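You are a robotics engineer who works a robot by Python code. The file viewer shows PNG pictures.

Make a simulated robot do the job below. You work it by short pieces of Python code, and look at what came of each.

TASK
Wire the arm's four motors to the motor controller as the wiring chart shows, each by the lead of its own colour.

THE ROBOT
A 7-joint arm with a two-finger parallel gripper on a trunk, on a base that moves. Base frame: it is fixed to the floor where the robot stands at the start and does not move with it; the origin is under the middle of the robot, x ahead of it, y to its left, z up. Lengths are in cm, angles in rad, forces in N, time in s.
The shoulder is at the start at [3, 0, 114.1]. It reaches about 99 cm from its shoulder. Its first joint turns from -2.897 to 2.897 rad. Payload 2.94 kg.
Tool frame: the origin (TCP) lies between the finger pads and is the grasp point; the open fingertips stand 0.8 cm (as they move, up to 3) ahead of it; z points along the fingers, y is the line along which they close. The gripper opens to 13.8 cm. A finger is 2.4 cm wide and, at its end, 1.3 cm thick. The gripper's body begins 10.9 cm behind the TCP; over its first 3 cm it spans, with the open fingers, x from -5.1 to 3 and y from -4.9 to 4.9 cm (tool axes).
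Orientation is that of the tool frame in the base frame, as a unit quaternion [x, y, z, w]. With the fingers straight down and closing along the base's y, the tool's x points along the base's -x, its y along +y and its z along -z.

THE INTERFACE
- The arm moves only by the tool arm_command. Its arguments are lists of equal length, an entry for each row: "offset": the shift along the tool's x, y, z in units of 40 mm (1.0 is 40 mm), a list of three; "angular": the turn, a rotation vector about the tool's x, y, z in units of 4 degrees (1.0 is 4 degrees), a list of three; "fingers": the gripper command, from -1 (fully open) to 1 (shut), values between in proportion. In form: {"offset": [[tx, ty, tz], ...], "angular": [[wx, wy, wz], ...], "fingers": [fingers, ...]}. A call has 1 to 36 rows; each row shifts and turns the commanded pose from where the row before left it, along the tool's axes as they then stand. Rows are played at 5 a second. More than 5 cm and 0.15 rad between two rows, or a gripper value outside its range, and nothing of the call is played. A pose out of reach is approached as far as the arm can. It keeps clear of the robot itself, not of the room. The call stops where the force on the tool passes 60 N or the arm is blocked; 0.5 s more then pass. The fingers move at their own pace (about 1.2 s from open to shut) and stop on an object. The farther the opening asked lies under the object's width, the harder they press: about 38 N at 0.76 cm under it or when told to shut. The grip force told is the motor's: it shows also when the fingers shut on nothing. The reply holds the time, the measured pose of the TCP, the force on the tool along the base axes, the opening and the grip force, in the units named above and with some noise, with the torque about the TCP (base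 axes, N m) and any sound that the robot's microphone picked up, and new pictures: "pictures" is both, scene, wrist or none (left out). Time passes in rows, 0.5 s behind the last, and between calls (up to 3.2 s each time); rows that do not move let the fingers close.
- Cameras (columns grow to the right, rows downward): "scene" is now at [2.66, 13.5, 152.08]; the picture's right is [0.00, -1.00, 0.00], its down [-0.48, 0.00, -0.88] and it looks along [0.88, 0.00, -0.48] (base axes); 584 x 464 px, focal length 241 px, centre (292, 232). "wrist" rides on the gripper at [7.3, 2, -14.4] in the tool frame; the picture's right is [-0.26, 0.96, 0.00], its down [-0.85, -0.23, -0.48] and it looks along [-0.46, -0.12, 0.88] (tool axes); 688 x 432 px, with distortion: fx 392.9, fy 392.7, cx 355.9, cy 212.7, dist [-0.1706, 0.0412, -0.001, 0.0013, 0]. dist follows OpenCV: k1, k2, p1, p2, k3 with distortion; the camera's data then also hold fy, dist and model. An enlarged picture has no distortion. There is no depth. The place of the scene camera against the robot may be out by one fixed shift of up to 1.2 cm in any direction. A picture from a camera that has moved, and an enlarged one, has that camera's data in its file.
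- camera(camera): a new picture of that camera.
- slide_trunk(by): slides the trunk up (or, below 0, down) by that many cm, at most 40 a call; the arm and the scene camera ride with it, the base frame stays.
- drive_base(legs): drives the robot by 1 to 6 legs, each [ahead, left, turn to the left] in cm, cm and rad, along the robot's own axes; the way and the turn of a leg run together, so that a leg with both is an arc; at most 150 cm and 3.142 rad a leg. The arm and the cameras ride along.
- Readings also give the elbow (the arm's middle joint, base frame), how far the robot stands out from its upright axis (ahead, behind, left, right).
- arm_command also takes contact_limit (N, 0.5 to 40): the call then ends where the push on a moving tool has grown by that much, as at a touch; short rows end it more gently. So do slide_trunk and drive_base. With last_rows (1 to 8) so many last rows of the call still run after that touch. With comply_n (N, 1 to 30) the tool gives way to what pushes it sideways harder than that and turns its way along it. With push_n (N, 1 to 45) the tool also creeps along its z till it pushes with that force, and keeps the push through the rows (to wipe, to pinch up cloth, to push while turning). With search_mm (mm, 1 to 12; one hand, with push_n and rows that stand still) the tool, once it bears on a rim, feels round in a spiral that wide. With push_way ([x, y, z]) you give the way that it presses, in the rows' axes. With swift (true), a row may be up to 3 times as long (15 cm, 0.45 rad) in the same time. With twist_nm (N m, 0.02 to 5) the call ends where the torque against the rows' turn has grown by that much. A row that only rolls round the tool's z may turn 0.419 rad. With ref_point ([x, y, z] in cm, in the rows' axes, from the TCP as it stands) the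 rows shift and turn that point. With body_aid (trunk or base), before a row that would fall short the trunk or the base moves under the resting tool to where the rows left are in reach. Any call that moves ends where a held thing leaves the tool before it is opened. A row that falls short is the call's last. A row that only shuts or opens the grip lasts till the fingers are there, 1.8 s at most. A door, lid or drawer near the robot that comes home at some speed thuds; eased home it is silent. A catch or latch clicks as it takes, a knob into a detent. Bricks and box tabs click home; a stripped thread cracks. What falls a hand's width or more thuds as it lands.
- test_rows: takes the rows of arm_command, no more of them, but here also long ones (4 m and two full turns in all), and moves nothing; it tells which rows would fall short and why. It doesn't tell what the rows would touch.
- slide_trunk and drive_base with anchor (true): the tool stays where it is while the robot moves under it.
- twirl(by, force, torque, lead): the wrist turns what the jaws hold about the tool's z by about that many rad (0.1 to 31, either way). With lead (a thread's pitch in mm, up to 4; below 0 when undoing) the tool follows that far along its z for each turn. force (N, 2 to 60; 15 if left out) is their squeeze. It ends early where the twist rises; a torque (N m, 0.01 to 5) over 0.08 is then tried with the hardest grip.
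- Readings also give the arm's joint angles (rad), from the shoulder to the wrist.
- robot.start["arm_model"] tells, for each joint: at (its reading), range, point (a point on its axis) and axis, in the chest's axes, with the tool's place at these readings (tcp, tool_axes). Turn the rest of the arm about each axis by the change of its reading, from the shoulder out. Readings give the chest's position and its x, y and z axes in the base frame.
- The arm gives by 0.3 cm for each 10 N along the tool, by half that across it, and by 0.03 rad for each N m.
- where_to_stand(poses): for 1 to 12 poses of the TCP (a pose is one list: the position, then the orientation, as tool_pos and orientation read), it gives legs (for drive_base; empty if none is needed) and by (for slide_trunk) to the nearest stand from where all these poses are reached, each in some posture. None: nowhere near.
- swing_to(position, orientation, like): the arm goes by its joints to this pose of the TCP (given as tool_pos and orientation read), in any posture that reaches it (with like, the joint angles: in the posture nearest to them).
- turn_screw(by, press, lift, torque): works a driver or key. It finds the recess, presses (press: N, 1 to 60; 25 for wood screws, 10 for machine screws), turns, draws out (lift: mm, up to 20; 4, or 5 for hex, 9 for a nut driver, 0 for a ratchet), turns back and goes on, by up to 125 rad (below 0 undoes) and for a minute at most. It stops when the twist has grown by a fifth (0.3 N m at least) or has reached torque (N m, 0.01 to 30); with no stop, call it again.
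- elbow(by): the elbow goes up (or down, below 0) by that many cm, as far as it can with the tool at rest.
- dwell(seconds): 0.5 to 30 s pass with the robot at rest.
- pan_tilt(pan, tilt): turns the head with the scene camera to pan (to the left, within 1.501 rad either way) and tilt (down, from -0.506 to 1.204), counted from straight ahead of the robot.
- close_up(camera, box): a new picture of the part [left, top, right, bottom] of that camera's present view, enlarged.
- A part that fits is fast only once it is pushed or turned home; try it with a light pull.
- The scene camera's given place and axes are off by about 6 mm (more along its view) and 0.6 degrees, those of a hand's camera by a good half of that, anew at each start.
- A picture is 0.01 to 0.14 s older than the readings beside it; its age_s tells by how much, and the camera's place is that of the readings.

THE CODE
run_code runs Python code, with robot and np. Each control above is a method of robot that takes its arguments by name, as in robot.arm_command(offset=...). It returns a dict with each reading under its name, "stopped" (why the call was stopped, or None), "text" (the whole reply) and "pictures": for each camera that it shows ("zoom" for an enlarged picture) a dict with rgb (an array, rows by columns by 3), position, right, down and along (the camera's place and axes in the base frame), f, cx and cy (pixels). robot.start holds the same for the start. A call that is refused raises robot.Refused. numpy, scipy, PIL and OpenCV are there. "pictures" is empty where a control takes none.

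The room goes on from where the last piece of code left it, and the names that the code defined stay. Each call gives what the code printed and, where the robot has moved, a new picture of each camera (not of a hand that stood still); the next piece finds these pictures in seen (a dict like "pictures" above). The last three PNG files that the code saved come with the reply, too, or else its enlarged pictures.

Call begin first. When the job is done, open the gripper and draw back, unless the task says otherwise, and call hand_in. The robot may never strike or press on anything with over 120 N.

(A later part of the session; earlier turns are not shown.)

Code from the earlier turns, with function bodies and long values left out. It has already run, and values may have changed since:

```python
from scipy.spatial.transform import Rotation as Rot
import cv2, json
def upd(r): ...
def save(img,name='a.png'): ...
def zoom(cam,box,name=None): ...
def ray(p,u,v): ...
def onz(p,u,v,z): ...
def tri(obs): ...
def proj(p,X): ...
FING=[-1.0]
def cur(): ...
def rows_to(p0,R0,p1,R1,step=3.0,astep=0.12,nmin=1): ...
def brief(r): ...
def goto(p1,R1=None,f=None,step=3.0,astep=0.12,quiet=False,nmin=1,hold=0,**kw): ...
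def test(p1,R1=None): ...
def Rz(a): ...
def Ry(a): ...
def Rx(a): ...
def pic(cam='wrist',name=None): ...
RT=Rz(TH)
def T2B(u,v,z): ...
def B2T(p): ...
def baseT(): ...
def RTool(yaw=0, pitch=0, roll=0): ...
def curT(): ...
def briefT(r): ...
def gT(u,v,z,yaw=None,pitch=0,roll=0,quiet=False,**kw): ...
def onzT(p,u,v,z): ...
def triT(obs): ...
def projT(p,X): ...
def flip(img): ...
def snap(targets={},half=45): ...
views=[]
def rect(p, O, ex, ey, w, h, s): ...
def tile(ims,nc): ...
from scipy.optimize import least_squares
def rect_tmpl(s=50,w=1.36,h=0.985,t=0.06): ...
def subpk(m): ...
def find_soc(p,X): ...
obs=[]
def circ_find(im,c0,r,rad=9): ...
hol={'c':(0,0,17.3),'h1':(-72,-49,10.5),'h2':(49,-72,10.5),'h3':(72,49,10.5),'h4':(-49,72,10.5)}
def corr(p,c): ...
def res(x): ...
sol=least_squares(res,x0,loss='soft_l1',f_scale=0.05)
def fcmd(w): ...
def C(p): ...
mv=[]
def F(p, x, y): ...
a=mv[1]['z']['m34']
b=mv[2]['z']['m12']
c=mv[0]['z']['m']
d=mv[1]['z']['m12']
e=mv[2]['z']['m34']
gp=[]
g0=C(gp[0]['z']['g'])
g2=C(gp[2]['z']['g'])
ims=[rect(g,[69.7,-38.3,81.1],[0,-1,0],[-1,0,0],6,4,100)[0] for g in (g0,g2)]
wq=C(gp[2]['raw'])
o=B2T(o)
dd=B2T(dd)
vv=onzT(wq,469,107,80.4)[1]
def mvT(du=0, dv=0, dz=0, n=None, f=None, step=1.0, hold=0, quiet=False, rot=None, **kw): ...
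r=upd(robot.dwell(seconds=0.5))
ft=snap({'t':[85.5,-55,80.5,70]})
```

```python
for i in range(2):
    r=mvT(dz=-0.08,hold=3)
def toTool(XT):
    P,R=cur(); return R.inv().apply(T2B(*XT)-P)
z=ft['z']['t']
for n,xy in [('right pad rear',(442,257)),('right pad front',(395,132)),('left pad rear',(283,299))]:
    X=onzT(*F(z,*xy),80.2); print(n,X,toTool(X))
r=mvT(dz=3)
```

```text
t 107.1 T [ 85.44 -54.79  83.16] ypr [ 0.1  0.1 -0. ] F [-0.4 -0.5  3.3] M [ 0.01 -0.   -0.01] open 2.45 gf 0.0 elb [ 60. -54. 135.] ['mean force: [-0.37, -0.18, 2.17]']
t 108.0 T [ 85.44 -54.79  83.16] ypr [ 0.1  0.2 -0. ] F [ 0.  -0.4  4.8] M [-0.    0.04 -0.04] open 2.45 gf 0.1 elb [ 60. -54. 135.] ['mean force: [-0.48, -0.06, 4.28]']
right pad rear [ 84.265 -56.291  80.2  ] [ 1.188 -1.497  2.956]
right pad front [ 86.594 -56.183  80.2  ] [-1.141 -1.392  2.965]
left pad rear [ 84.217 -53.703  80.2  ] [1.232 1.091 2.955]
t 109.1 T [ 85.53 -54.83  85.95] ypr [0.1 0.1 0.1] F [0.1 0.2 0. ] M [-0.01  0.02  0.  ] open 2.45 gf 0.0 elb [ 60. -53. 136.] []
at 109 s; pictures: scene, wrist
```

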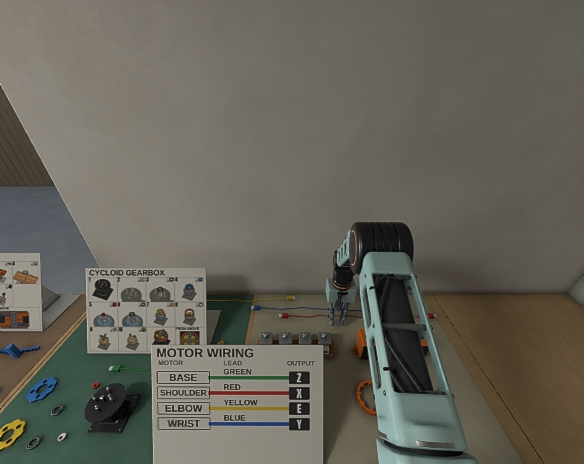

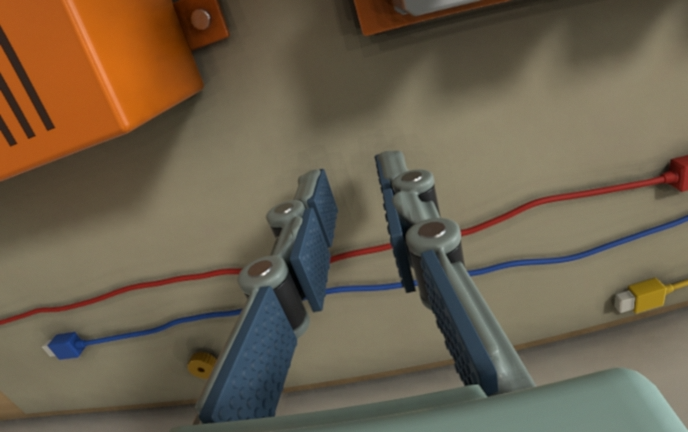

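```python
Pf=ft['pos'];Rf=Rot.from_quat(ft['q'])
fobs=[((442,257),(1.18,-1.28,2.96)),((395,132),(-1.18,-1.24,2.96)),((283,299),(1.18,1.28,2.96))]
def res2(x):
    o=list(res(x)); q=corr(ft['z']['t'],x[:6]); h,w=q['rgb'].shape[:2]
    for xy,X in fobs:
        o+=list(2*(proj(q,Pf+Rf.apply(X))[0]-np.array([w-1-xy[0],h-1-xy[1]]))/q['f']*18)
    return np.array(o)
sol2=least_squares(res2,sol.x,loss='soft_l1',f_scale=0.1)
print(np.std(res(sol2.x)),res2(sol2.x)[-6:]/2,sol2.x[:3],np.degrees(sol2.x[3:6]))
print(sol2.x[6:].reshape(-1,3))
sol1=least_squares(res,sol.x,loss='soft_l1',f_scale=0.1);print(np.std(res(sol1.x)),sol1.x[:3],np.degrees(sol1.x[3:6]))
```

```text
0.07658396739944034 [ 0.084 -0.034  0.027  0.003  0.061  0.025] [ 0.369 -0.14  -0.33 ] [ 0.231 -0.64  -0.824]
[[ 72.706 -64.525  84.644]
 [ 72.797 -69.666  84.649]
 [ 72.853 -74.883  84.693]
 [ 72.897 -80.078  84.747]
 [ 62.417 -76.932  80.92 ]
 [ 63.679 -75.055  80.915]
 [ 64.291 -78.194  80.925]
 [ 61.148 -78.811  80.931]
 [ 60.538 -75.682  80.952]]
0.07430975290793003 [ 0.049 -0.133 -0.269] [ 0.223 -0.077 -0.488]
at 109 s; pictures: none, as the robot has not moved
```

```python
NV=len(views)
def unpack(x):
    c=x[:6];u0,v0,z0,pit,sl=x[6:11];zc=x[11];H=x[12:22].reshape(5,2);E=x[22:].reshape(-1,6)
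    P={n:np.array([u0+sl*pit*(k-1.5),v0-pit*(k-1.5),z0]) for k,n in enumerate('XYZE')}
    for k,n in enumerate(hol): P[n]=np.r_[H[k],zc]
    return c,P,E
def res3(x):
    c,P,E=unpack(x);o=[]
    for i,n,p,uv in obs:
        q=corr(p,c);X=T2B(*P[n]); pv=views[i]['pos']
        X=pv+Rot.from_rotvec(E[i,3:]).apply(X-pv)+E[i,:3]
        d=np.linalg.norm(X-q['position'])
        o+=list((proj(q,X)[0]-uv)/p['f']*d/(0.006 if n in 'XYZE' else 0.015))
    q=corr(ft['z']['t'],c); h,w=q['rgb'].shape[:2]
    for xy,X in fobs:
        o+=list((proj(q,Pf+Rf.apply(X))[0]-np.array([w-1-xy[0],h-1-xy[1]]))/q['f']*18/0.06)
    return np.r_[o,c[:3]/0.3,c[3:]/0.006,E[:,:3].ravel()/0.08,E[:,3:].ravel()/0.003]
x0=np.r_[sol2.x[:6],72.8,-72.3,84.7,5.18,0,80.95,sol2.x[6:].reshape(-1,3)[4:,:2].ravel(),np.zeros(NV*6)]
sol3=least_squares(res3,x0,loss='soft_l1',f_scale=2)
c,P,E=unpack(sol3.x);print(np.std(res3(sol3.x)),c[:3],np.degrees(c[3:]),sol3.x[6:12]);print(E[:,:3],np.degrees(E[:,3:]))
J=sol3.jac;cov=np.linalg.inv(J.T@J);print(np.sqrt(np.diag(cov))[:12]); print(res3(sol3.x)[2*len(obs):2*len(obs)+6]*0.06)
```

```text
0.460436312554041 [ 0.117 -0.171 -0.277] [ 0.128 -0.148 -0.098] [ 72.864 -72.325  84.686   5.206   0.002  80.951]
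[[ 0.023  0.036  0.008]
 [ 0.133  0.062 -0.006]
 [ 0.051 -0.061 -0.014]
 [ 0.093 -0.076 -0.045]
 [ 0.03   0.088  0.043]
 [ 0.056 -0.103  0.002]
 [-0.106 -0.058 -0.053]
 [-0.09   0.085  0.034]
 [-0.051 -0.131 -0.077]
 [-0.047  0.058  0.108]
 [-0.086  0.075  0.008]] [[-0.003 -0.002  0.014]
 [-0.018 -0.085  0.018]
 [-0.014 -0.02   0.073]
 [-0.074 -0.006  0.072]
 [ 0.047 -0.014 -0.064]
 [-0.027 -0.074  0.004]
 [-0.046  0.054 -0.038]
 [-0.044  0.077 -0.002]
 [-0.073  0.131 -0.184]
 [ 0.006  0.012  0.027]
 [-0.078 -0.009  0.037]]
[0.056 0.048 0.186 0.002 0.003 0.003 0.096 0.056 0.108 0.055 0.004 0.139]
[ 0.14  -0.025  0.097  0.009  0.122  0.004]
at 109 s; pictures: none, as the robot has not moved
```

```python
CAL=c.copy()
SOC={n:P[n].copy() for n in 'XYZE'}
for n,v in [('BASE',-29.49),('SHOULDER',-36.10),('ELBOW',-42.73),('WRIST',-49.35)]: SOC[n]=np.array([72.87,v,84.69])
print('elbow slot',triT([F(a,198,317),F(mv[0]['z']['m'],227,302),F(e,205,725-434)]))
print('base slot',triT([F(b,226,306.5),F(d,247,313)]))
def toolray(p,u,v,pos,q):
    o,dd=ray(p,u,v);R=Rot.from_quat(q); return R.inv().apply(o-pos),R.inv().apply(dd)
def onx(p,u,v,pos,q,x,ax=0):
    o,dd=toolray(p,u,v,pos,q); return o+dd*(x-o[ax])/dd[ax]
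wr=C(ft['raw'])
for n,uv in [('k1 -y centre',(287,210)),('k1 -y outer',(267,218)),('k2 -y centre',(262,272)),('k2 -y outer',(239,281)),('k1 +y centre',(414,179)),('k1 +y outer',(435,178)),('k2 +y c',(433,230)),('k2 +y outer',(461,232))]:
    print(n,onx(wr,*uv,ft['pos'],ft['q'],1.4))
g0=C(gp[0]['z']['g']);g2=C(gp[2]['z']['g'])
for n,a_,b_ in [('front far',(260,340),(288,147)),('front near',(197,184),(437,108)),('rear far',(443,287),(332,341)),('rear near',(389,127),(473,300))]:
    print(n,triT([(g0,*a_),(g2,*b_)]))
```

```text
elbow slot (array([ 72.961, -42.654,  84.744]), array([0.064, 0.031, 0.093]))
base slot (array([ 72.946, -29.39 ,  84.647]), array([0.061, 0.061]))
k1 -y centre [ 1.4   -2.464 -1.147]
k1 -y outer [ 1.4   -3.244 -1.424]
k2 -y centre [ 1.4   -2.619 -5.085]
k2 -y outer [ 1.4   -3.329 -5.309]
k1 +y centre [ 1.4    2.528 -1.134]
k1 +y outer [ 1.4    3.262 -1.477]
k2 +y c [ 1.4    2.601 -4.873]
k2 +y outer [ 1.4    3.32  -5.301]
front far (array([ 70.196, -39.832,  81.342]), array([0.106, 0.106]))
front near (array([ 68.534, -39.831,  81.409]), array([0.103, 0.103]))
rear far (array([ 70.193, -37.621,  81.493]), array([0.115, 0.115]))
rear near (array([ 68.547, -37.619,  81.344]), array([0.107, 0.107]))
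at 109 s; pictures: none, as the robot has not moved
```

```python
from scipy.optimize import minimize
ZT=80.2; PH=0.62; PW=0.85; PL=2.4; NL=1.15
def plug_parts(PH=PH,PW=PW,PL=PL,NL=NL):
    b=[]
    for x,ins in [(0,0.05),(-0.05,0),(-PL+0.2,0),(-PL,0.2)]:
        for sy in(-1,1):
            for sz in(-1,1):
                b+=[(x,sy*(PW-ins),sz*(PH-ins-0.05)),(x,sy*(PW-ins-0.05),sz*(PH-ins))]
    n=[(x,sy*(0.6-i),sz*(0.4-i)) for x,i in[(0,0),(NL-0.1,0),(NL,0.1)] for sy in(-1,1) for sz in(-1,1)]
    s=[(x,r*np.cos(t),r*np.sin(t)) for x,r in[(-PL,0.39),(-PL-0.75,0.27)] for t in np.linspace(0,6.283,12)]
    return np.array(b),np.array(n),np.array(s)
PARTS=plug_parts()
def cmask(rgb,col):
    h=cv2.cvtColor(cv2.GaussianBlur(rgb,(0,0),1.0),cv2.COLOR_RGB2HSV).astype(float);H,Sa,V=h[...,0],h[...,1]/255,h[...,2]
    if col=='green': return (H>55)&(H<75)&(Sa>0.42)&(V>15)
    if col=='red': return ((H<6)|(H>170))&(Sa>0.55)&(V>20)
    if col=='blue': return (H>105)&(H<122)&(Sa>0.6)&(V>20)
    if col=='yellow': return (H>17)&(H<32)&(Sa>0.68)&(V>30)
def hullmask(uv,shape):
    m=np.zeros(shape,np.uint8); hl=cv2.convexHull((uv*16).astype(np.int32)); cv2.fillConvexPoly(m,hl,255,cv2.LINE_AA,4); return m.astype(np.float32)/255
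def plugR(yaw,pit=0,rol=0): return Rz(yaw)*Ry(-pit)*Rx(rol)
def plug_uv(p,O,R): return [projT(p,np.array(O)+R.apply(v)) for v in PARTS]
def draw_plug(p,O,R,gain=1.6):
    im=np.clip(p['rgb']*gain,0,255).astype(np.uint8)
    for uv in plug_uv(p,O,R): cv2.polylines(im,[cv2.convexHull((uv*16).astype(np.int32))],True,(255,0,255),1,cv2.LINE_AA,4)
    return im
def fit_plug(p,col,O,yaw,z=None,rol=0):
    z=ZT+PH if z is None else z
    m=cmask(p['rgb'],col).astype(np.float32); sh=m.shape
    def cost(x,blur=0):
        b,n,s=plug_uv(p,[x[0],x[1],z],plugR(x[2]*30,0,rol))
        B=hullmask(b,sh);N=hullmask(n,sh);Sx=hullmask(s,sh)
        M=np.maximum(B,Sx); w=1-np.minimum(N,M)
        return float(np.sum(w*M*(1-2*m)))/1000
    best=None
    # coarse start: centre of the thick part of the mask
    k=max(3,int(0.9*p['f']/np.linalg.norm(T2B(*O)-p['position'])))
    er=cv2.morphologyEx(m.astype(np.uint8),cv2.MORPH_OPEN,cv2.getStructuringElement(cv2.MORPH_ELLIPSE,(k,k)))
    ys,xs=np.nonzero(er)
    c0=onzT(p,xs.mean(),ys.mean(),z)
    for dy in (-20,0,20):
        y=yaw+dy; x0=np.r_[c0[:2]+1.2*np.array([np.cos(np.radians(y)),np.sin(np.radians(y))]),y/30]
        r=minimize(cost,x0,method='Nelder-Mead',options=dict(initial_simplex=np.vstack([x0,x0+np.eye(3)*0.2]),xatol=0.004,fatol=0.002))
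        if best is None or r.fun<best.fun: best=r
    O=np.array([best.x[0],best.x[1],z]);y=best.x[2]*30
    return O,y,draw_plug(p,O,plugR(y,0,rol))
def grasp_pose(O,yaw,pitch,back=1.6,tipz=None):
    R=RT.inv()*RTool(yaw,pitch)
    n=np.array([np.cos(np.radians(yaw)),np.sin(np.radians(yaw)),0])
    tip=np.array(O)-back*n; tip[2]=(ZT+0.15+1.2*abs(np.sin(np.radians(pitch)))) if tipz is None else tipz
    return tip-R.apply([0,-0.06,2.98])
r=gT(82,-50,100,0,0)
r=gT(74,-42,101,-90,5)
G=grasp_pose([69.37,-39.85,80.8],-90,5);print(G)
r=gT(G[0],G[1],94,-90,5,f=fcmd(2.35),hold=2)
s=snap({'g':[69.37,-39,81,35]})
O,y,im=fit_plug(C(s['z']['g']),'green',[69.37,-39.85,80.8],-90);print(O,y);save(im,'a.png')
```

```text
t 110.7 T [ 82.05 -50.2   99.93] ypr [ 0.1  0.2 -0. ] F [ 0.7  0.2 -0.3] M [0.02 0.05 0.  ] open 2.45 gf 0.0 elb [ 53. -51. 147.] []
t 114.0 T [ 73.88 -41.86 101.19] ypr [-89.9   5.1  -0.1] F [-0.4 -0.2  0.3] M [ 0.04 -0.01 -0.01] open 2.45 gf 0.0 elb [ 46. -40. 150.] []
[ 69.43  -37.99   83.423]
t 115.3 T [ 69.48 -38.08  93.88] ypr [-89.7   5.1  -0.1] F [-0.1  0.3  0.4] M [-0.03 -0.01 -0.02] open 2.45 gf 0.1 elb [ 47. -37. 148.] ['mean force: [-0.16, 0.12, -0.58]']
[ 69.351 -40.033  80.82 ] -90.31326276925294
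at 115 s; pictures: scene, wrist, a.png
```

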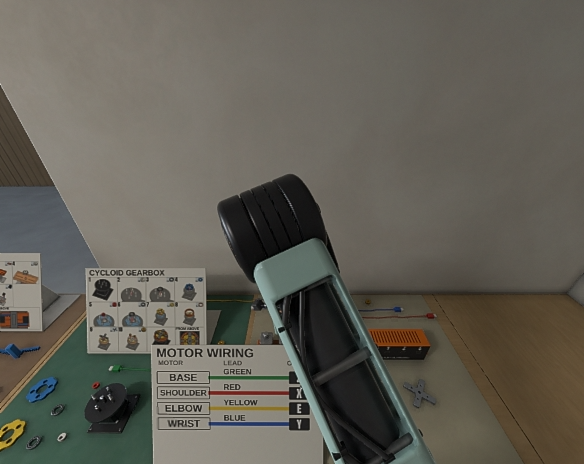

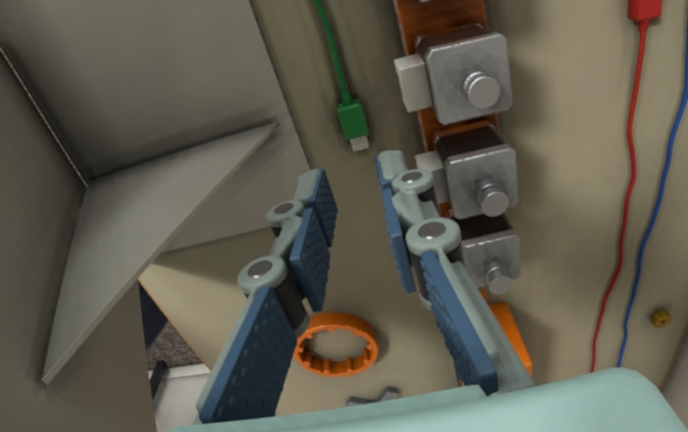

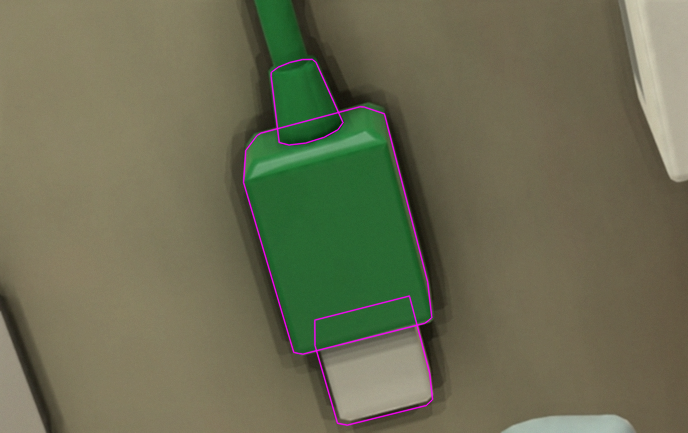

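```python
G=grasp_pose(O,y,5)
r=gT(G[0]-0.1,G[1],88,y,5,step=1.0,contact_limit=4,hold=2)
s=snap({'g':[69.37,-39,81,45]})
O,y,im=fit_plug(C(s['z']['g']),'green',O,-90);print(O,y);save(im,'a.png')
print(grasp_pose(O,y,5)-curT()[0])
```

```text
t 118.5 T [ 69.24 -37.94  88.15] ypr [-90.5   4.8  -0.2] F [ 0.1 -0.3 -1.1] M [-0.05 -0.02 -0.04] open 2.45 gf 0.1 elb [ 50. -36. 145.] ['mean force: [0.19, 0.23, -0.18]']
[ 69.387 -39.874  80.82 ] -90.59860519162922
[ 0.225 -0.076 -4.727]
at 118 s; pictures: scene, wrist, a.png
```

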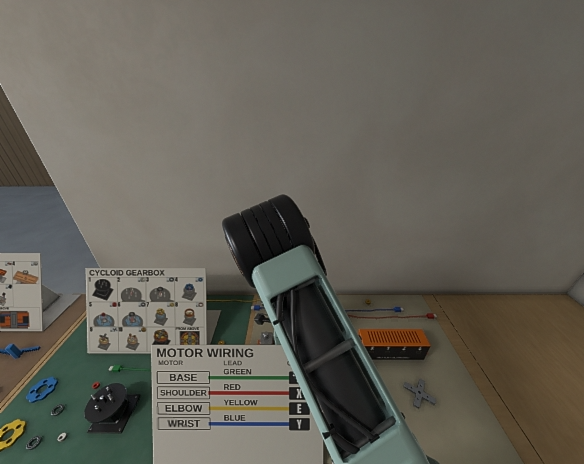

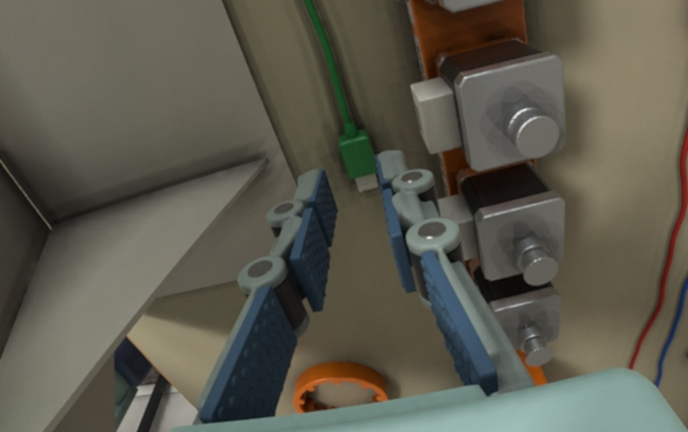

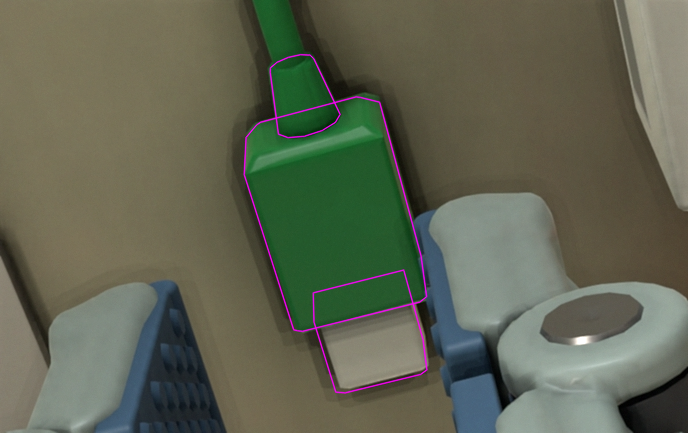

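```python
dd=grasp_pose(O,y,5)-curT()[0]
r=mvT(dd[0]-0.1,dd[1],dd[2],step=0.4,contact_limit=3,hold=2)
s=snap({'g':[69.37,-39,81,60]})
save(draw_plug(C(s['z']['g']),O,plugR(y)),'a.png')
```

```text
t 121.5 T [ 69.36 -38.12  83.28] ypr [-90.5   4.8  -0.2] F [-0.3  0.2  0.6] M [-0.01 -0.01 -0.03] open 2.45 gf 0.1 elb [ 52. -35. 141.] ['mean force: [-0.37, -0.04, 0.17]']
at 121 s; pictures: scene, wrist, a.png
```

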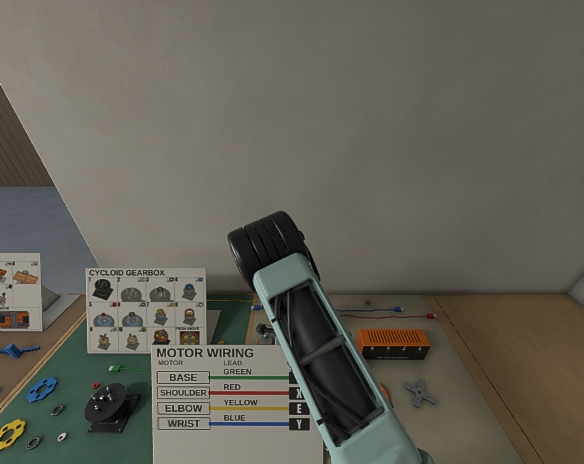

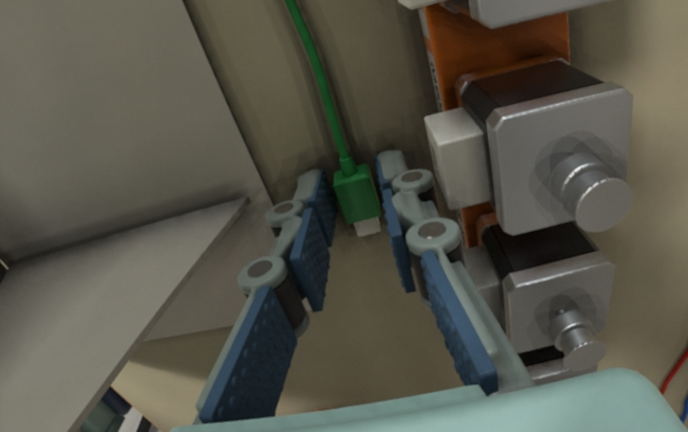

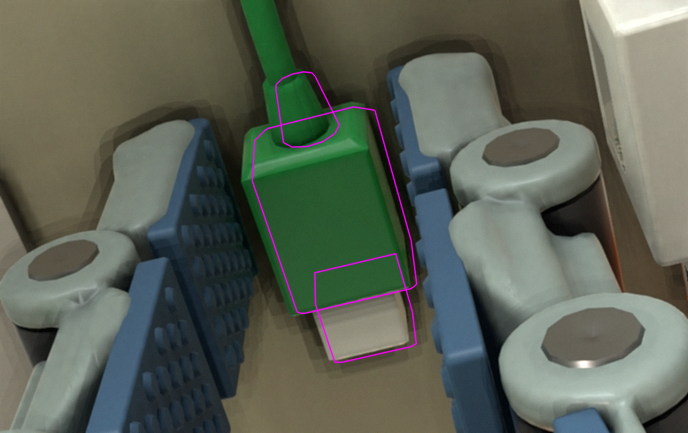

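```python
O1,y1,_=fit_plug(C(s['z']['g']),'green',O,-90); print(O1,y1,toTool(O1))
r=mvT(f=fcmd(1.6),hold=2)
r=mvT(f=1,hold=3)
s1=snap({'g':[69.37,-39,81,45]})
O2,y2,im2=fit_plug(C(s1['z']['g']),'green',O,-90); print(O2,y2,toTool(O2))
P,R=cur(); HO=toTool(O2); HR=R.inv()*RT*plugR(y2)
r=mvT(dz=2.0,step=0.5,hold=1)
def held():
    P,R=cur(); return B2T(P+R.apply(HO)), RT.inv()*R*HR
s2=snap({'g':[*held()[0]+[0,0.9,0],45]})
save(tile([im2,draw_plug(C(s2['z']['g']),*held())],1),'a.png')
```

```text
[ 69.247 -39.822  80.82 ] -90.50082024772087 [-1.496 -0.085  2.594]
t 122.7 T [ 69.36 -38.12  83.27] ypr [-90.5   4.8  -0.2] F [ 0.6 -0.7  0.7] M [ 0.    0.   -0.04] open 1.72 gf 3.8 elb [ 52. -35. 141.] ['mean force: [0.05, 0.02, -0.14]']
t 123.8 T [ 69.36 -38.12  83.27] ypr [-90.5   4.8  -0.2] F [-0.5 -0.5  0.1] M [ 0.01  0.01 -0.02] open 1.72 gf 38.1 elb [ 52. -35. 141.] ['mean force: [0.07, -0.06, -0.02]']
[ 69.316 -39.827  80.82 ] -89.93527097688477 [-1.501 -0.016  2.584]
t 125.0 T [ 69.37 -38.07  85.34] ypr [-90.5   4.8  -0.2] F [-0.4  0.6  0.3] M [ 0.01 -0.01 -0.02] open 1.72 gf 38.0 elb [ 51. -36. 143.] []
at 125 s; pictures: scene, wrist, a.png
```

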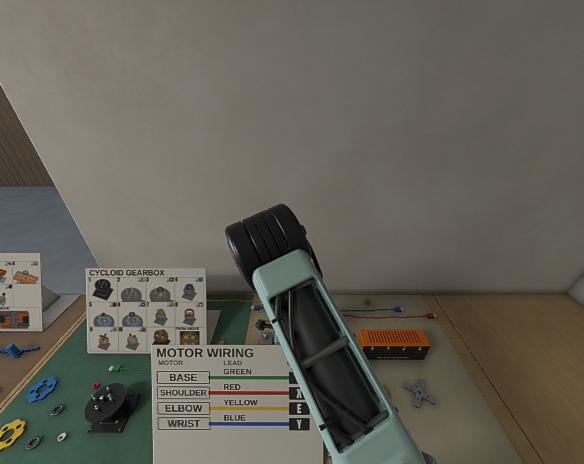

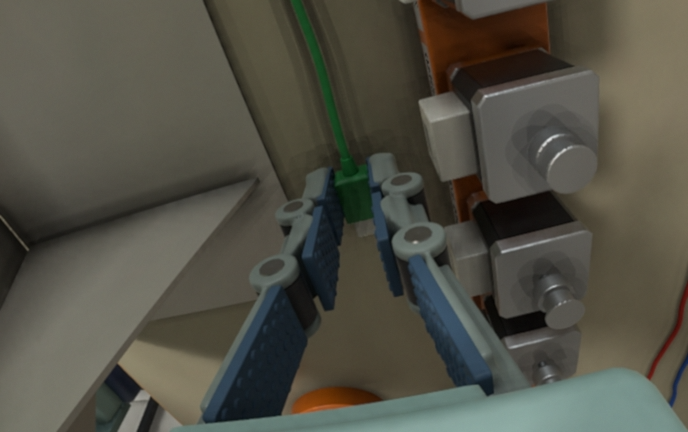

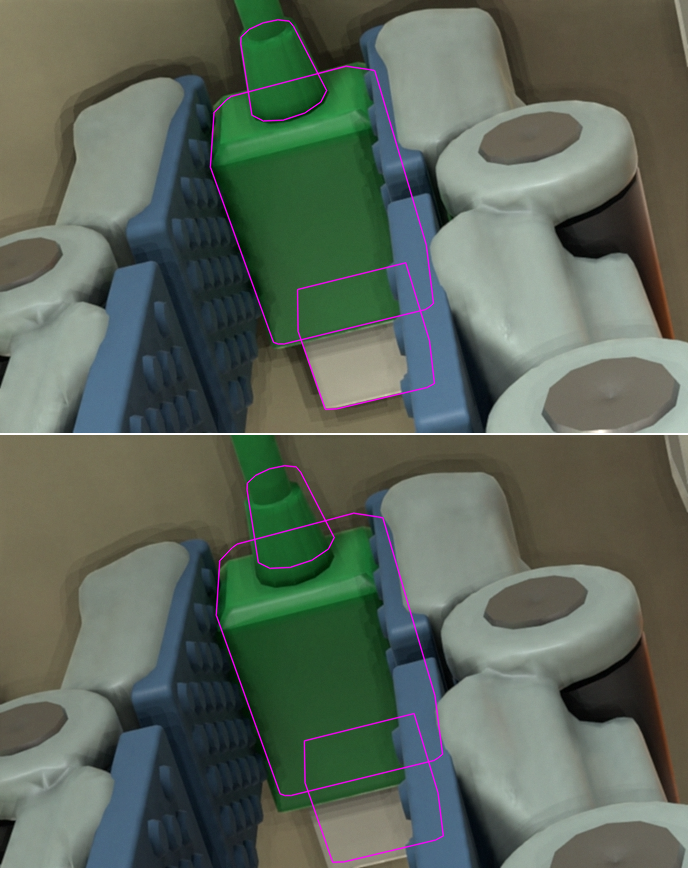

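```python
r=upd(robot.dwell(seconds=0.5))
s3=snap({})
p=s3['raw'];P,R=cur()
MOUNT_t=R.inv().apply(p['position']-P); Mx=np.stack([p['right'],p['down'],p['along']],1); MOUNT_R=R.inv()*Rot.from_matrix(Mx)
print(MOUNT_t,MOUNT_R.as_matrix().T)
def intool(p):
    q=dict(p);q['position']=MOUNT_t.copy();q['right'],q['down'],q['along']=MOUNT_R.as_matrix().T
    return C(q)
HB=[290,150,440,245]
def hand(): return intool(zoom('wrist',HB))
def recam(p,q):
    # resample picture p into the view q (same centre)
    h,w=q['rgb'].shape[:2];gx,gy=np.meshgrid(np.arange(w),np.arange(h))
    return cv2.remap(p['rgb'],((gx-q['cx'])/q['f']*p['f']+p['cx']).astype(np.float32),((gy-q['cy'])/q['f']*p['f']+p['cy']).astype(np.float32),cv2.INTER_CUBIC)
h1=hand()
A=recam(s1['z']['g'],h1)
save(np.clip(tile([A[:,150:520],h1['rgb'][:,150:520]],2)*1.4,0,255).astype(np.uint8).repeat(2,0).repeat(2,1),'a.png')
```

```text
[  7.126   1.843 -14.381] [[-0.264  0.965  0.   ]
 [-0.848 -0.232 -0.476]
 [-0.459 -0.126  0.88 ]]
at 126 s; pictures: scene, wrist, a.png
```

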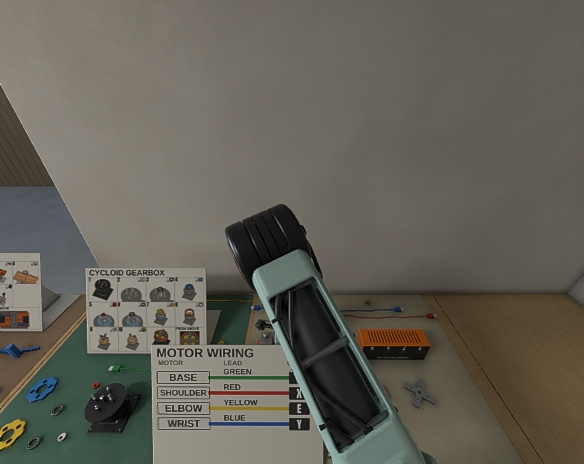

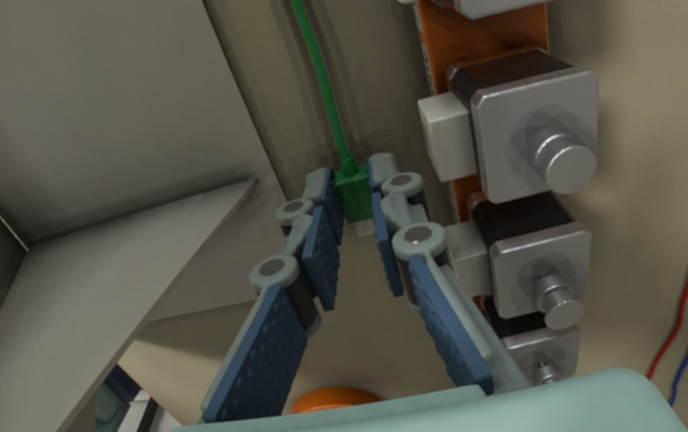

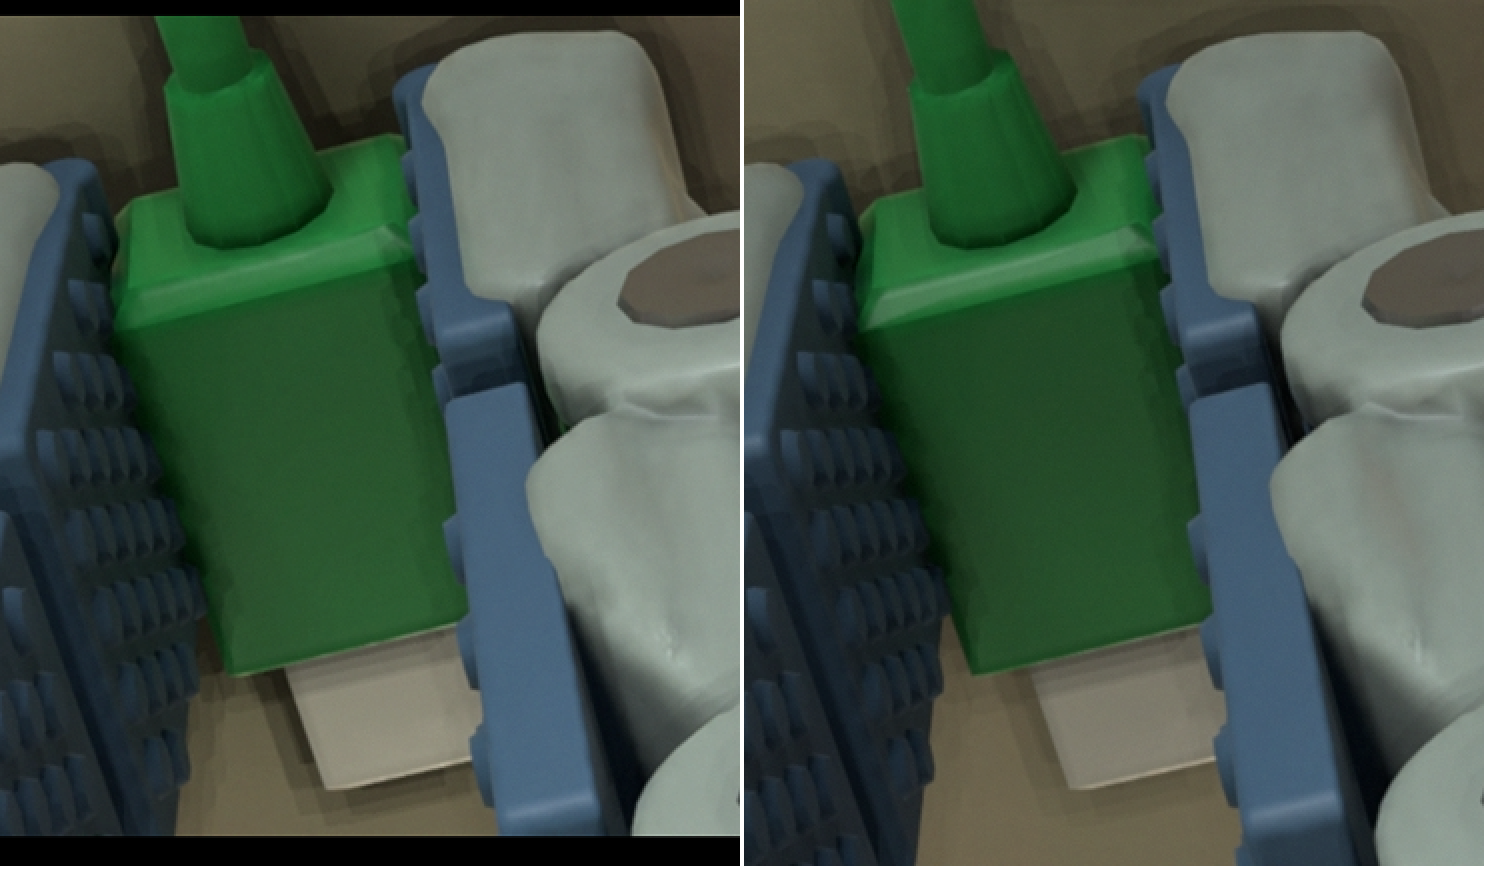

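```python
ts=[];rs=[]
for vw in views+mv+gp+[ft,s,s1,s2,s3]:
    p=vw['raw'];R=Rot.from_quat(vw['q']); ts.append(R.inv().apply(p['position']-vw['pos']))
    rs.append((R.inv()*Rot.from_matrix(np.stack([p['right'],p['down'],p['along']],1))).as_quat())
ts=np.array(ts);print(ts.mean(0),ts.std(0));print(ts)
MOUNT_t=ts.mean(0);MOUNT_R=Rot.from_quat(rs).mean()
print(np.degrees((MOUNT_R.inv()*Rot.from_quat(rs)).as_rotvec()).std(0))
```

```text
[  7.309   1.933 -14.412] [0.106 0.093 0.079]
[[  7.433   1.999 -14.435]
 [  7.106   1.931 -14.426]
 [  7.245   1.839 -14.42 ]
 [  7.281   1.938 -14.303]
 [  7.353   1.901 -14.474]
 [  7.255   1.779 -14.364]
 [  7.503   1.931 -14.352]
 [  7.342   2.115 -14.395]
 [  7.373   2.081 -14.267]
 [  7.349   2.057 -14.483]
 [  7.464   1.911 -14.367]
 [  7.222   1.818 -14.265]
 [  7.356   1.86  -14.443]
 [  7.314   2.014 -14.488]
 [  7.314   2.014 -14.488]
 [  7.449   1.908 -14.392]
 [  7.228   2.054 -14.452]
 [  7.244   1.801 -14.355]
 [  7.361   1.944 -14.561]
 [  7.361   1.944 -14.561]
 [  7.126   1.833 -14.391]
 [  7.126   1.843 -14.381]]
[0.071 0.091 0.076]
at 126 s; pictures: none, as the robot has not moved
```

```python
def projC(q,X): return proj(q,X)
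def hand_uv(q,HO,HR): return [proj(q,np.array(HO)+HR.apply(v)) for v in PARTS]
def draw_hand(q,HO,HR,gain=1.5):
    im=np.clip(q['rgb']*gain,0,255).astype(np.uint8)
    for uv in hand_uv(q,HO,HR): cv2.polylines(im,[cv2.convexHull((uv*16).astype(np.int32))],True,(255,0,255),1,cv2.LINE_AA,4)
    return im
def HRof(pitch): # plug axes in tool frame when tool pitched by 'pitch' over a level plug
    return (RT.inv()*RTool(0,pitch)).inv()
def fingermask(q):
    # pixels that the +y finger may cover (don't care)
    pts=[(x,yy,zz) for x in(-1.3,1.45) for yy in(0.76,3.2) for zz in(-4.6,3.0)]
    return hullmask(proj(q,pts),q['rgb'].shape[:2])
def fit_hand(q,col,HO,pitch):
    m=cmask(q['rgb'],col).astype(np.float32);sh=m.shape;dc=1-fingermask(q)
    HR=HRof(pitch);e1=HR.apply([1,0,0]);e2=HR.apply([0,1,0])
    def cost(x):
        b,n,s=hand_uv(q,HO+e1*x[0]+e2*x[1],HR)
        M=np.maximum(hullmask(b,sh),hullmask(s,sh)); w=(1-np.minimum(hullmask(n,sh),M))*dc
        return float(np.sum(w*M*(1-2*m)))/1000
    r=minimize(cost,[0,0],method='Nelder-Mead',options=dict(initial_simplex=[[0,0],[.1,0],[0,.1]],xatol=0.003,fatol=0.002))
    HO=HO+e1*r.x[0]+e2*r.x[1]
    return HO,HR
h1=hand()
HO,HR=fit_hand(h1,'green',HO,4.9);print(HO)
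save(draw_hand(h1,HO,HR),'a.png')
r=gT(69.2,-40,89,-90,5,step=1.0,contact_limit=6)
r=gT(68.8,-62,89,-90,5,step=1.0,contact_limit=6)
```

```text
[-1.491  0.033  2.583]
t 127.6 T [ 69.21 -40.    89.02] ypr [-90.2   4.7   0. ] F [-0.4  1.2  0.1] M [-0.   -0.03 -0.03] open 1.72 gf 38.0 elb [ 50. -37. 146.] []
t 136.8 T [ 68.94 -62.18  89.08] ypr [-90.1   5.3   0.4] F [-0.  -0.9  0.3] M [-0.03  0.01  0.  ] open 1.72 gf 37.9 elb [ 53. -51. 147.] []
at 137 s; pictures: scene, wrist, a.png
```

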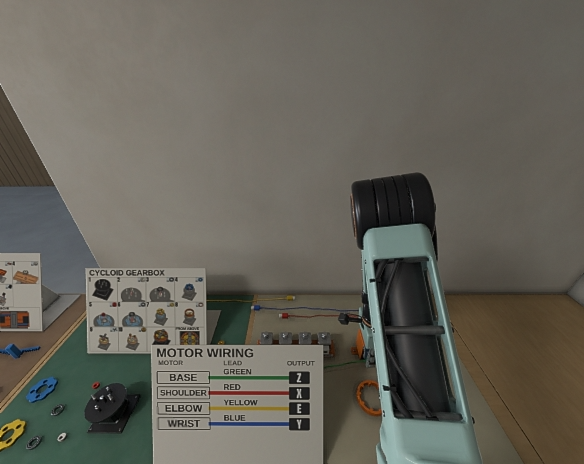

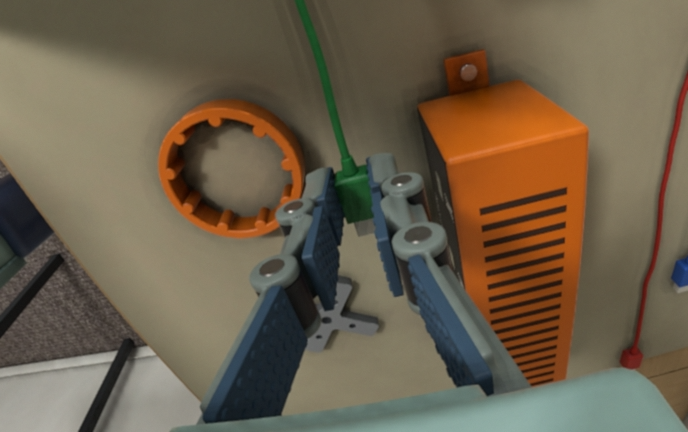

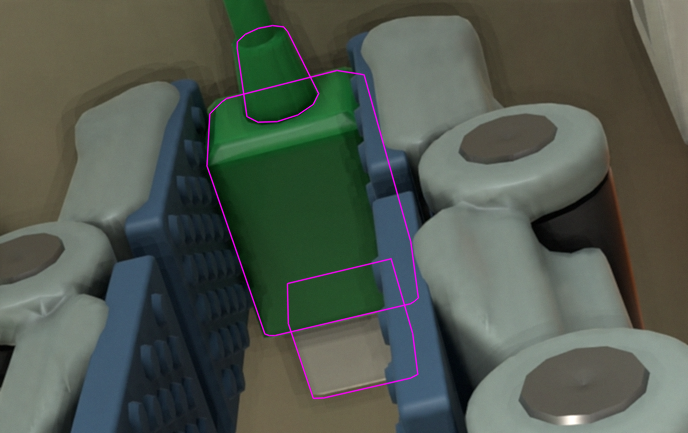

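```python
def plug_to(O,yaw=0,**kw):
    R=RT*Rz(yaw)*HR.inv()
    r=goto(T2B(*O)-R.apply(HO),R,quiet=True,**kw); briefT(r); return r
r=gT(68.5,-73,89,-80,5,step=1.5)
r=plug_to([70.2,-74.93,86.5],0,step=1.0,astep=0.08)
r=plug_to([70.7,-74.93,84.69],0,step=0.5,hold=2)
h=hand(); 
zq=intool(zoom('wrist',[190,130,560,330])); save(np.clip(zq['rgb']*1.5,0,255).astype(np.uint8),'b.png')
save(draw_hand(h,HO,HR),'a.png')
```

```text
t 138.8 T [ 68.35 -72.89  89.1 ] ypr [-79.9   4.8  -0.3] F [-0.5  0.6 -0.7] M [ 0.01 -0.01  0.  ] open 1.72 gf 37.6 elb [ 53. -59. 146.] []
t 142.8 T [ 68.66 -74.94  88.85] ypr [ 0.7  5.  -0.3] F [0.9 0.3 0.3] M [ 0.03  0.02 -0.01] open 1.72 gf 37.9 elb [ 48. -69. 146.] []
t 144.1 T [ 68.85 -74.99  87.18] ypr [-0.1  5.1  0.2] F [-0.7 -0.1  0.5] M [0.   0.02 0.02] open 1.72 gf 37.8 elb [ 49. -70. 144.] ['mean force: [0.3, 0.33, -0.58]']
at 144 s; pictures: scene, wrist, b.png, a.png
```

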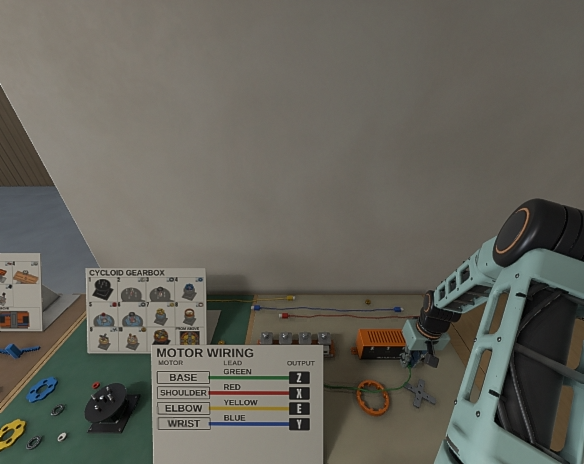

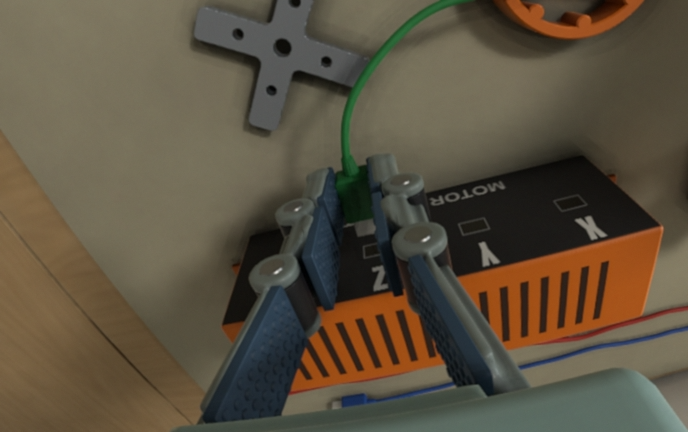

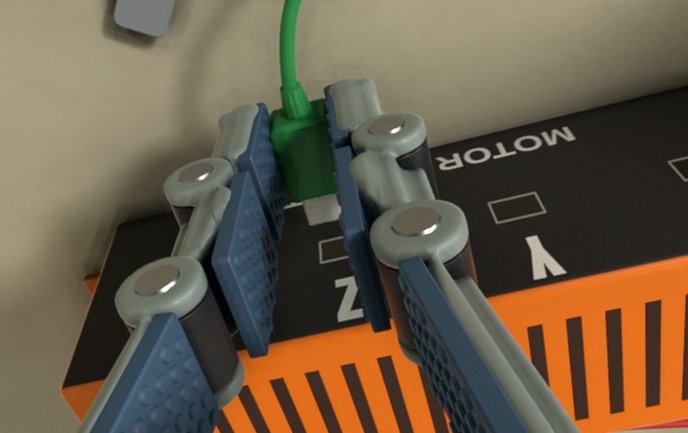

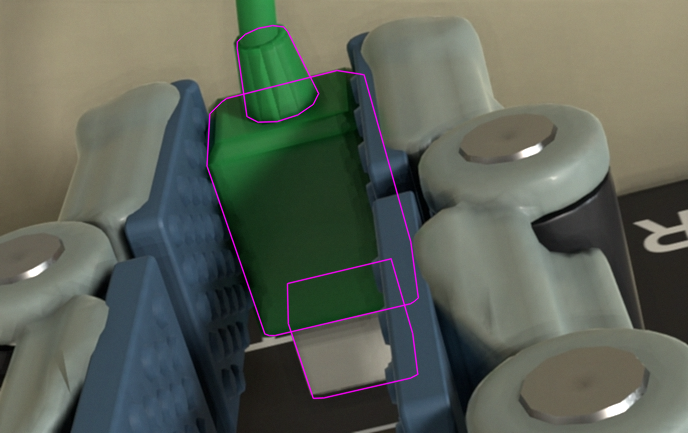

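```python
def toolpose(p):
    Rc=Rot.from_matrix(np.stack([p['right'],p['down'],p['along']],1));R=Rc*MOUNT_R.inv()
    return np.array(p['position'])-R.apply(MOUNT_t),R
def plug_in(p):
    P,R=toolpose(p); return B2T(P+R.apply(HO)),RT.inv()*R*HR
def ypr(R):
    e=R.as_euler('ZYX',degrees=True); return np.array([e[0],-e[1],e[2]])
def zoomT(X,half=30):
    p=robot.camera(camera='wrist')['pictures']['wrist'];c=projT(C(p),X)[0];hx=half*1.59
    if not(10<c[0]<678 and 10<c[1]<422): return None
    return zoom('wrist',[max(0,c[0]-hx),max(0,c[1]-half),min(688,c[0]+hx),min(432,c[1]+half)])
def soc_outline(X,w=1.36,h=0.985): return np.array(X)+np.array([[0,a*w/2,b*h/2] for a,b in[(-1,-1),(1,-1),(1,1),(-1,1)]])
def ctrl_meas(n):
    ds=[]
    for k in 'XYZE':
        if k==n: continue
        z=zoomT(SOC[k])
        if z is None: continue
        P,mx=find_soc(C(z),SOC[k]); print(k,P-SOC[k],round(mx,2))
        if mx>0.75: ds.append(P-SOC[k])
    z=zoomT(SOC[n]-[0.6,0,0],40);O,R=plug_in(z)
    d=np.mean(ds,0) if ds else np.zeros(3)
    im=draw_plug(C(z),O,R)
    cv2.polylines(im,[(projT(C(z),soc_outline(SOC[n]+d))*16).astype(np.int32)],True,(0,255,255),1,cv2.LINE_AA,4)
    save(im,'a.png')
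    print('plug',O,ypr(R),'by reading',held()[0],'socket-plug',SOC[n]+d-O)
    return SOC[n]+d-O
e=ctrl_meas('Z')
```

```text
X [0.    0.076 0.042] 0.96
Y [0.    0.063 0.03 ] 0.95
E [ 0.    -0.943 -0.419] 0.21
plug [ 70.497 -74.932  84.732] [-0.061  0.174  0.239] by reading [ 70.567 -74.952  84.739] socket-plug [ 2.373  0.074 -0.01 ]
at 144 s; pictures: a.png
```

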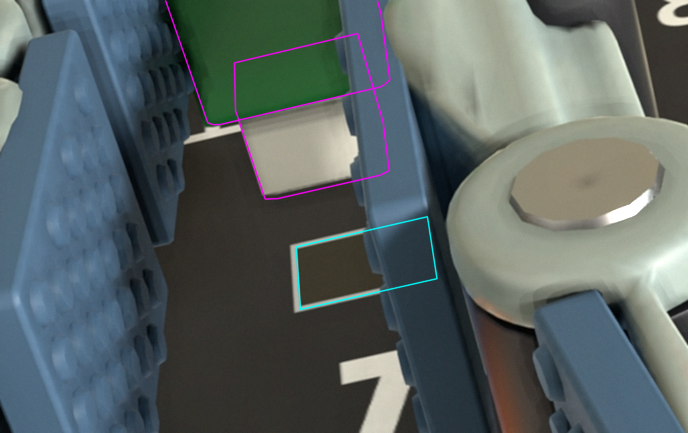

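```python
r=mvT(0.9,0.04,-0.01,step=0.3,hold=1)
e=ctrl_meas('Z')
r=mvT(1.3,0,0,step=0.1,contact_limit=4)
r=upd(robot.dwell(seconds=0.5));briefT(r)
e=ctrl_meas('Z')
```

```text
t 145.5 T [ 69.87 -74.92  87.14] ypr [-0.1  5.1  0.2] F [ 0.1  0.5 -0.1] M [-0.   -0.03  0.  ] open 1.72 gf 37.8 elb [ 49. -70. 144.] []
X [ 0.    -0.006  0.114] 0.96
Y [0.    0.028 0.098] 0.96
E [ 0.    -0.398 -0.898] 0.26
plug [ 71.537 -74.894  84.639] [-0.094  0.154  0.214] by reading [ 71.586 -74.877  84.699] socket-plug [ 1.334 -0.022  0.153]
t 147.4 T [ 70.12 -74.95  87.33] ypr [-0.1  5.2  0.2] F [-1.  -0.2  1. ] M [ 0.02 -0.02 -0.05] open 1.72 gf 37.8 elb [ 49. -70. 144.] ["stopped in row 7: the force on the tool changed by as much as was asked; the commanded pose now lies on the row's line, as far along as the tool got"]
t 147.9 T [ 70.11 -74.96  87.33] ypr [-0.1  5.2  0.2] F [-0.9  0.8  1.7] M [ 0.01 -0.05 -0.03] open 1.72 gf 37.6 elb [ 49. -70. 144.] ['mean force: [-0.53, -0.08, 2.09]']
X [ 0.     0.163 -0.115] 0.95
Y [ 0.     0.137 -0.12 ] 0.97
E [ 0.     0.073 -0.122] 0.35
plug [ 71.769 -74.846  84.69 ] [-0.028  0.274  0.223] by reading [ 71.827 -74.92   84.892] socket-plug [ 1.102  0.069 -0.121]
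at 148 s; pictures: scene, wrist, a.png
```

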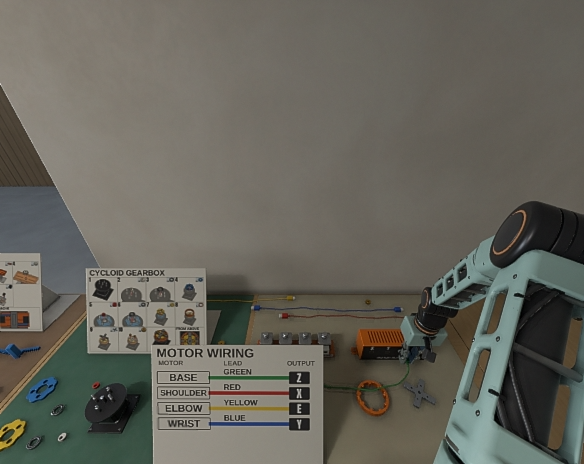

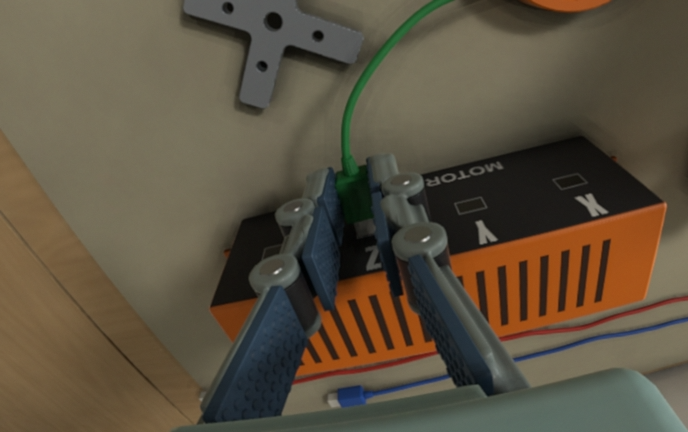

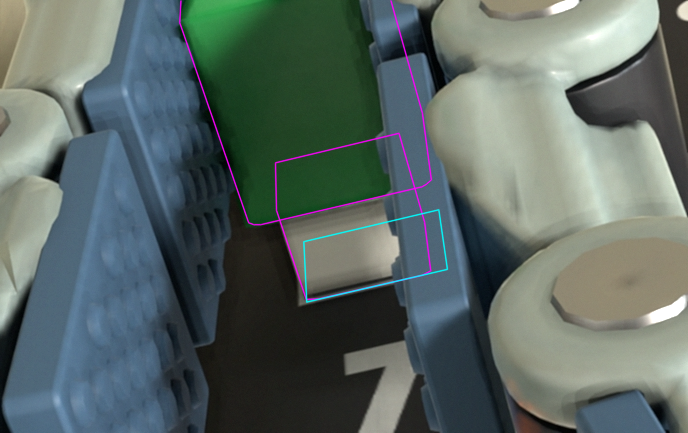

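```python
import re
def meanF(r):
    m=re.search(r'mean force: \[(.*?)\]',r['text'])
    return B2T([float(x) for x in m.group(1).split(',')]) if m else B2T(r['force'])
def extra(r): return [l for l in r['text'].split('\n') if not any(l.startswith(k) for k in ['t:','tool_pos','orientation','force:','torque','opening','grasp_force','joint angles','elbow:','joints allow','trunk travel','robot x','stands out','chest','head pan','mean force'])]
def ease(n,du=0.1,Fmax=15,Fl=None):
    Fl=np.zeros(3) if Fl is None else Fl
    for i in range(n):
        dv=np.clip(Fl[1]/67*0.8,-.06,.06) if abs(Fl[1])>0.7 else 0
        dz=np.clip(Fl[2]/33*0.8,-.08,.08) if abs(Fl[2])>0.7 else 0
        r=mvT(du,dv,dz,hold=3,quiet=True);Fl=meanF(r)
        print(i,np.round([dv,dz],2),'O',np.round(held()[0],2),'F',np.round(Fl,1),'M',np.round(B2T(r['torque']),2),extra(r))
        if -Fl[0]>Fmax or r['stopped']: break
    return Fl
Fl=ease(8,Fmax=8,Fl=np.array([-0.5,0,2.1]))
e=ctrl_meas('Z')
```

```text
0 [0.   0.05] O [ 71.87 -74.92  84.91] F [-1.4 -0.1  0.8] M [ 0.01  0.01 -0.01] []
1 [0.   0.02] O [ 71.91 -74.98  84.75] F [-3.7  0.2  0.5] M [ 0.02  0.06 -0.01] []
2 [0 0] O [ 71.93 -74.96  84.75] F [-4.7  1.5  2.7] M [0.03 0.04 0.02] []
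3 [0.02 0.07] O [ 72.01 -74.9   84.71] F [-3.4  0.5  0.4] M [ 0.01  0.07 -0.02] []
4 [0 0] O [ 72.11 -74.94  84.82] F [-3.6 -0.1  1. ] M [-0.01  0.07 -0.03] []
5 [0.   0.02] O [ 72.14 -74.94  84.82] F [-4.4  1.2  1.6] M [0.05 0.09 0.05] []
6 [0.01 0.04] O [ 72.15 -74.95  84.82] F [-4.7 -0.1  1.5] M [ 0.    0.08 -0.01] []
7 [0.   0.04] O [ 72.26 -74.92  84.69] F [-5.4 -0.  -0.4] M [-0.03  0.1  -0.01] []
X [0.    0.024 0.007] 0.96
Y [0.    0.012 0.006] 0.96
E [ 0.    -0.007  0.009] 0.69
plug [ 72.219 -74.903  84.793] [-0.1   -0.488  0.279] by reading [ 72.257 -74.92   84.688] socket-plug [ 0.652 -0.007 -0.1  ]
at 155 s; pictures: scene, wrist, a.png
```

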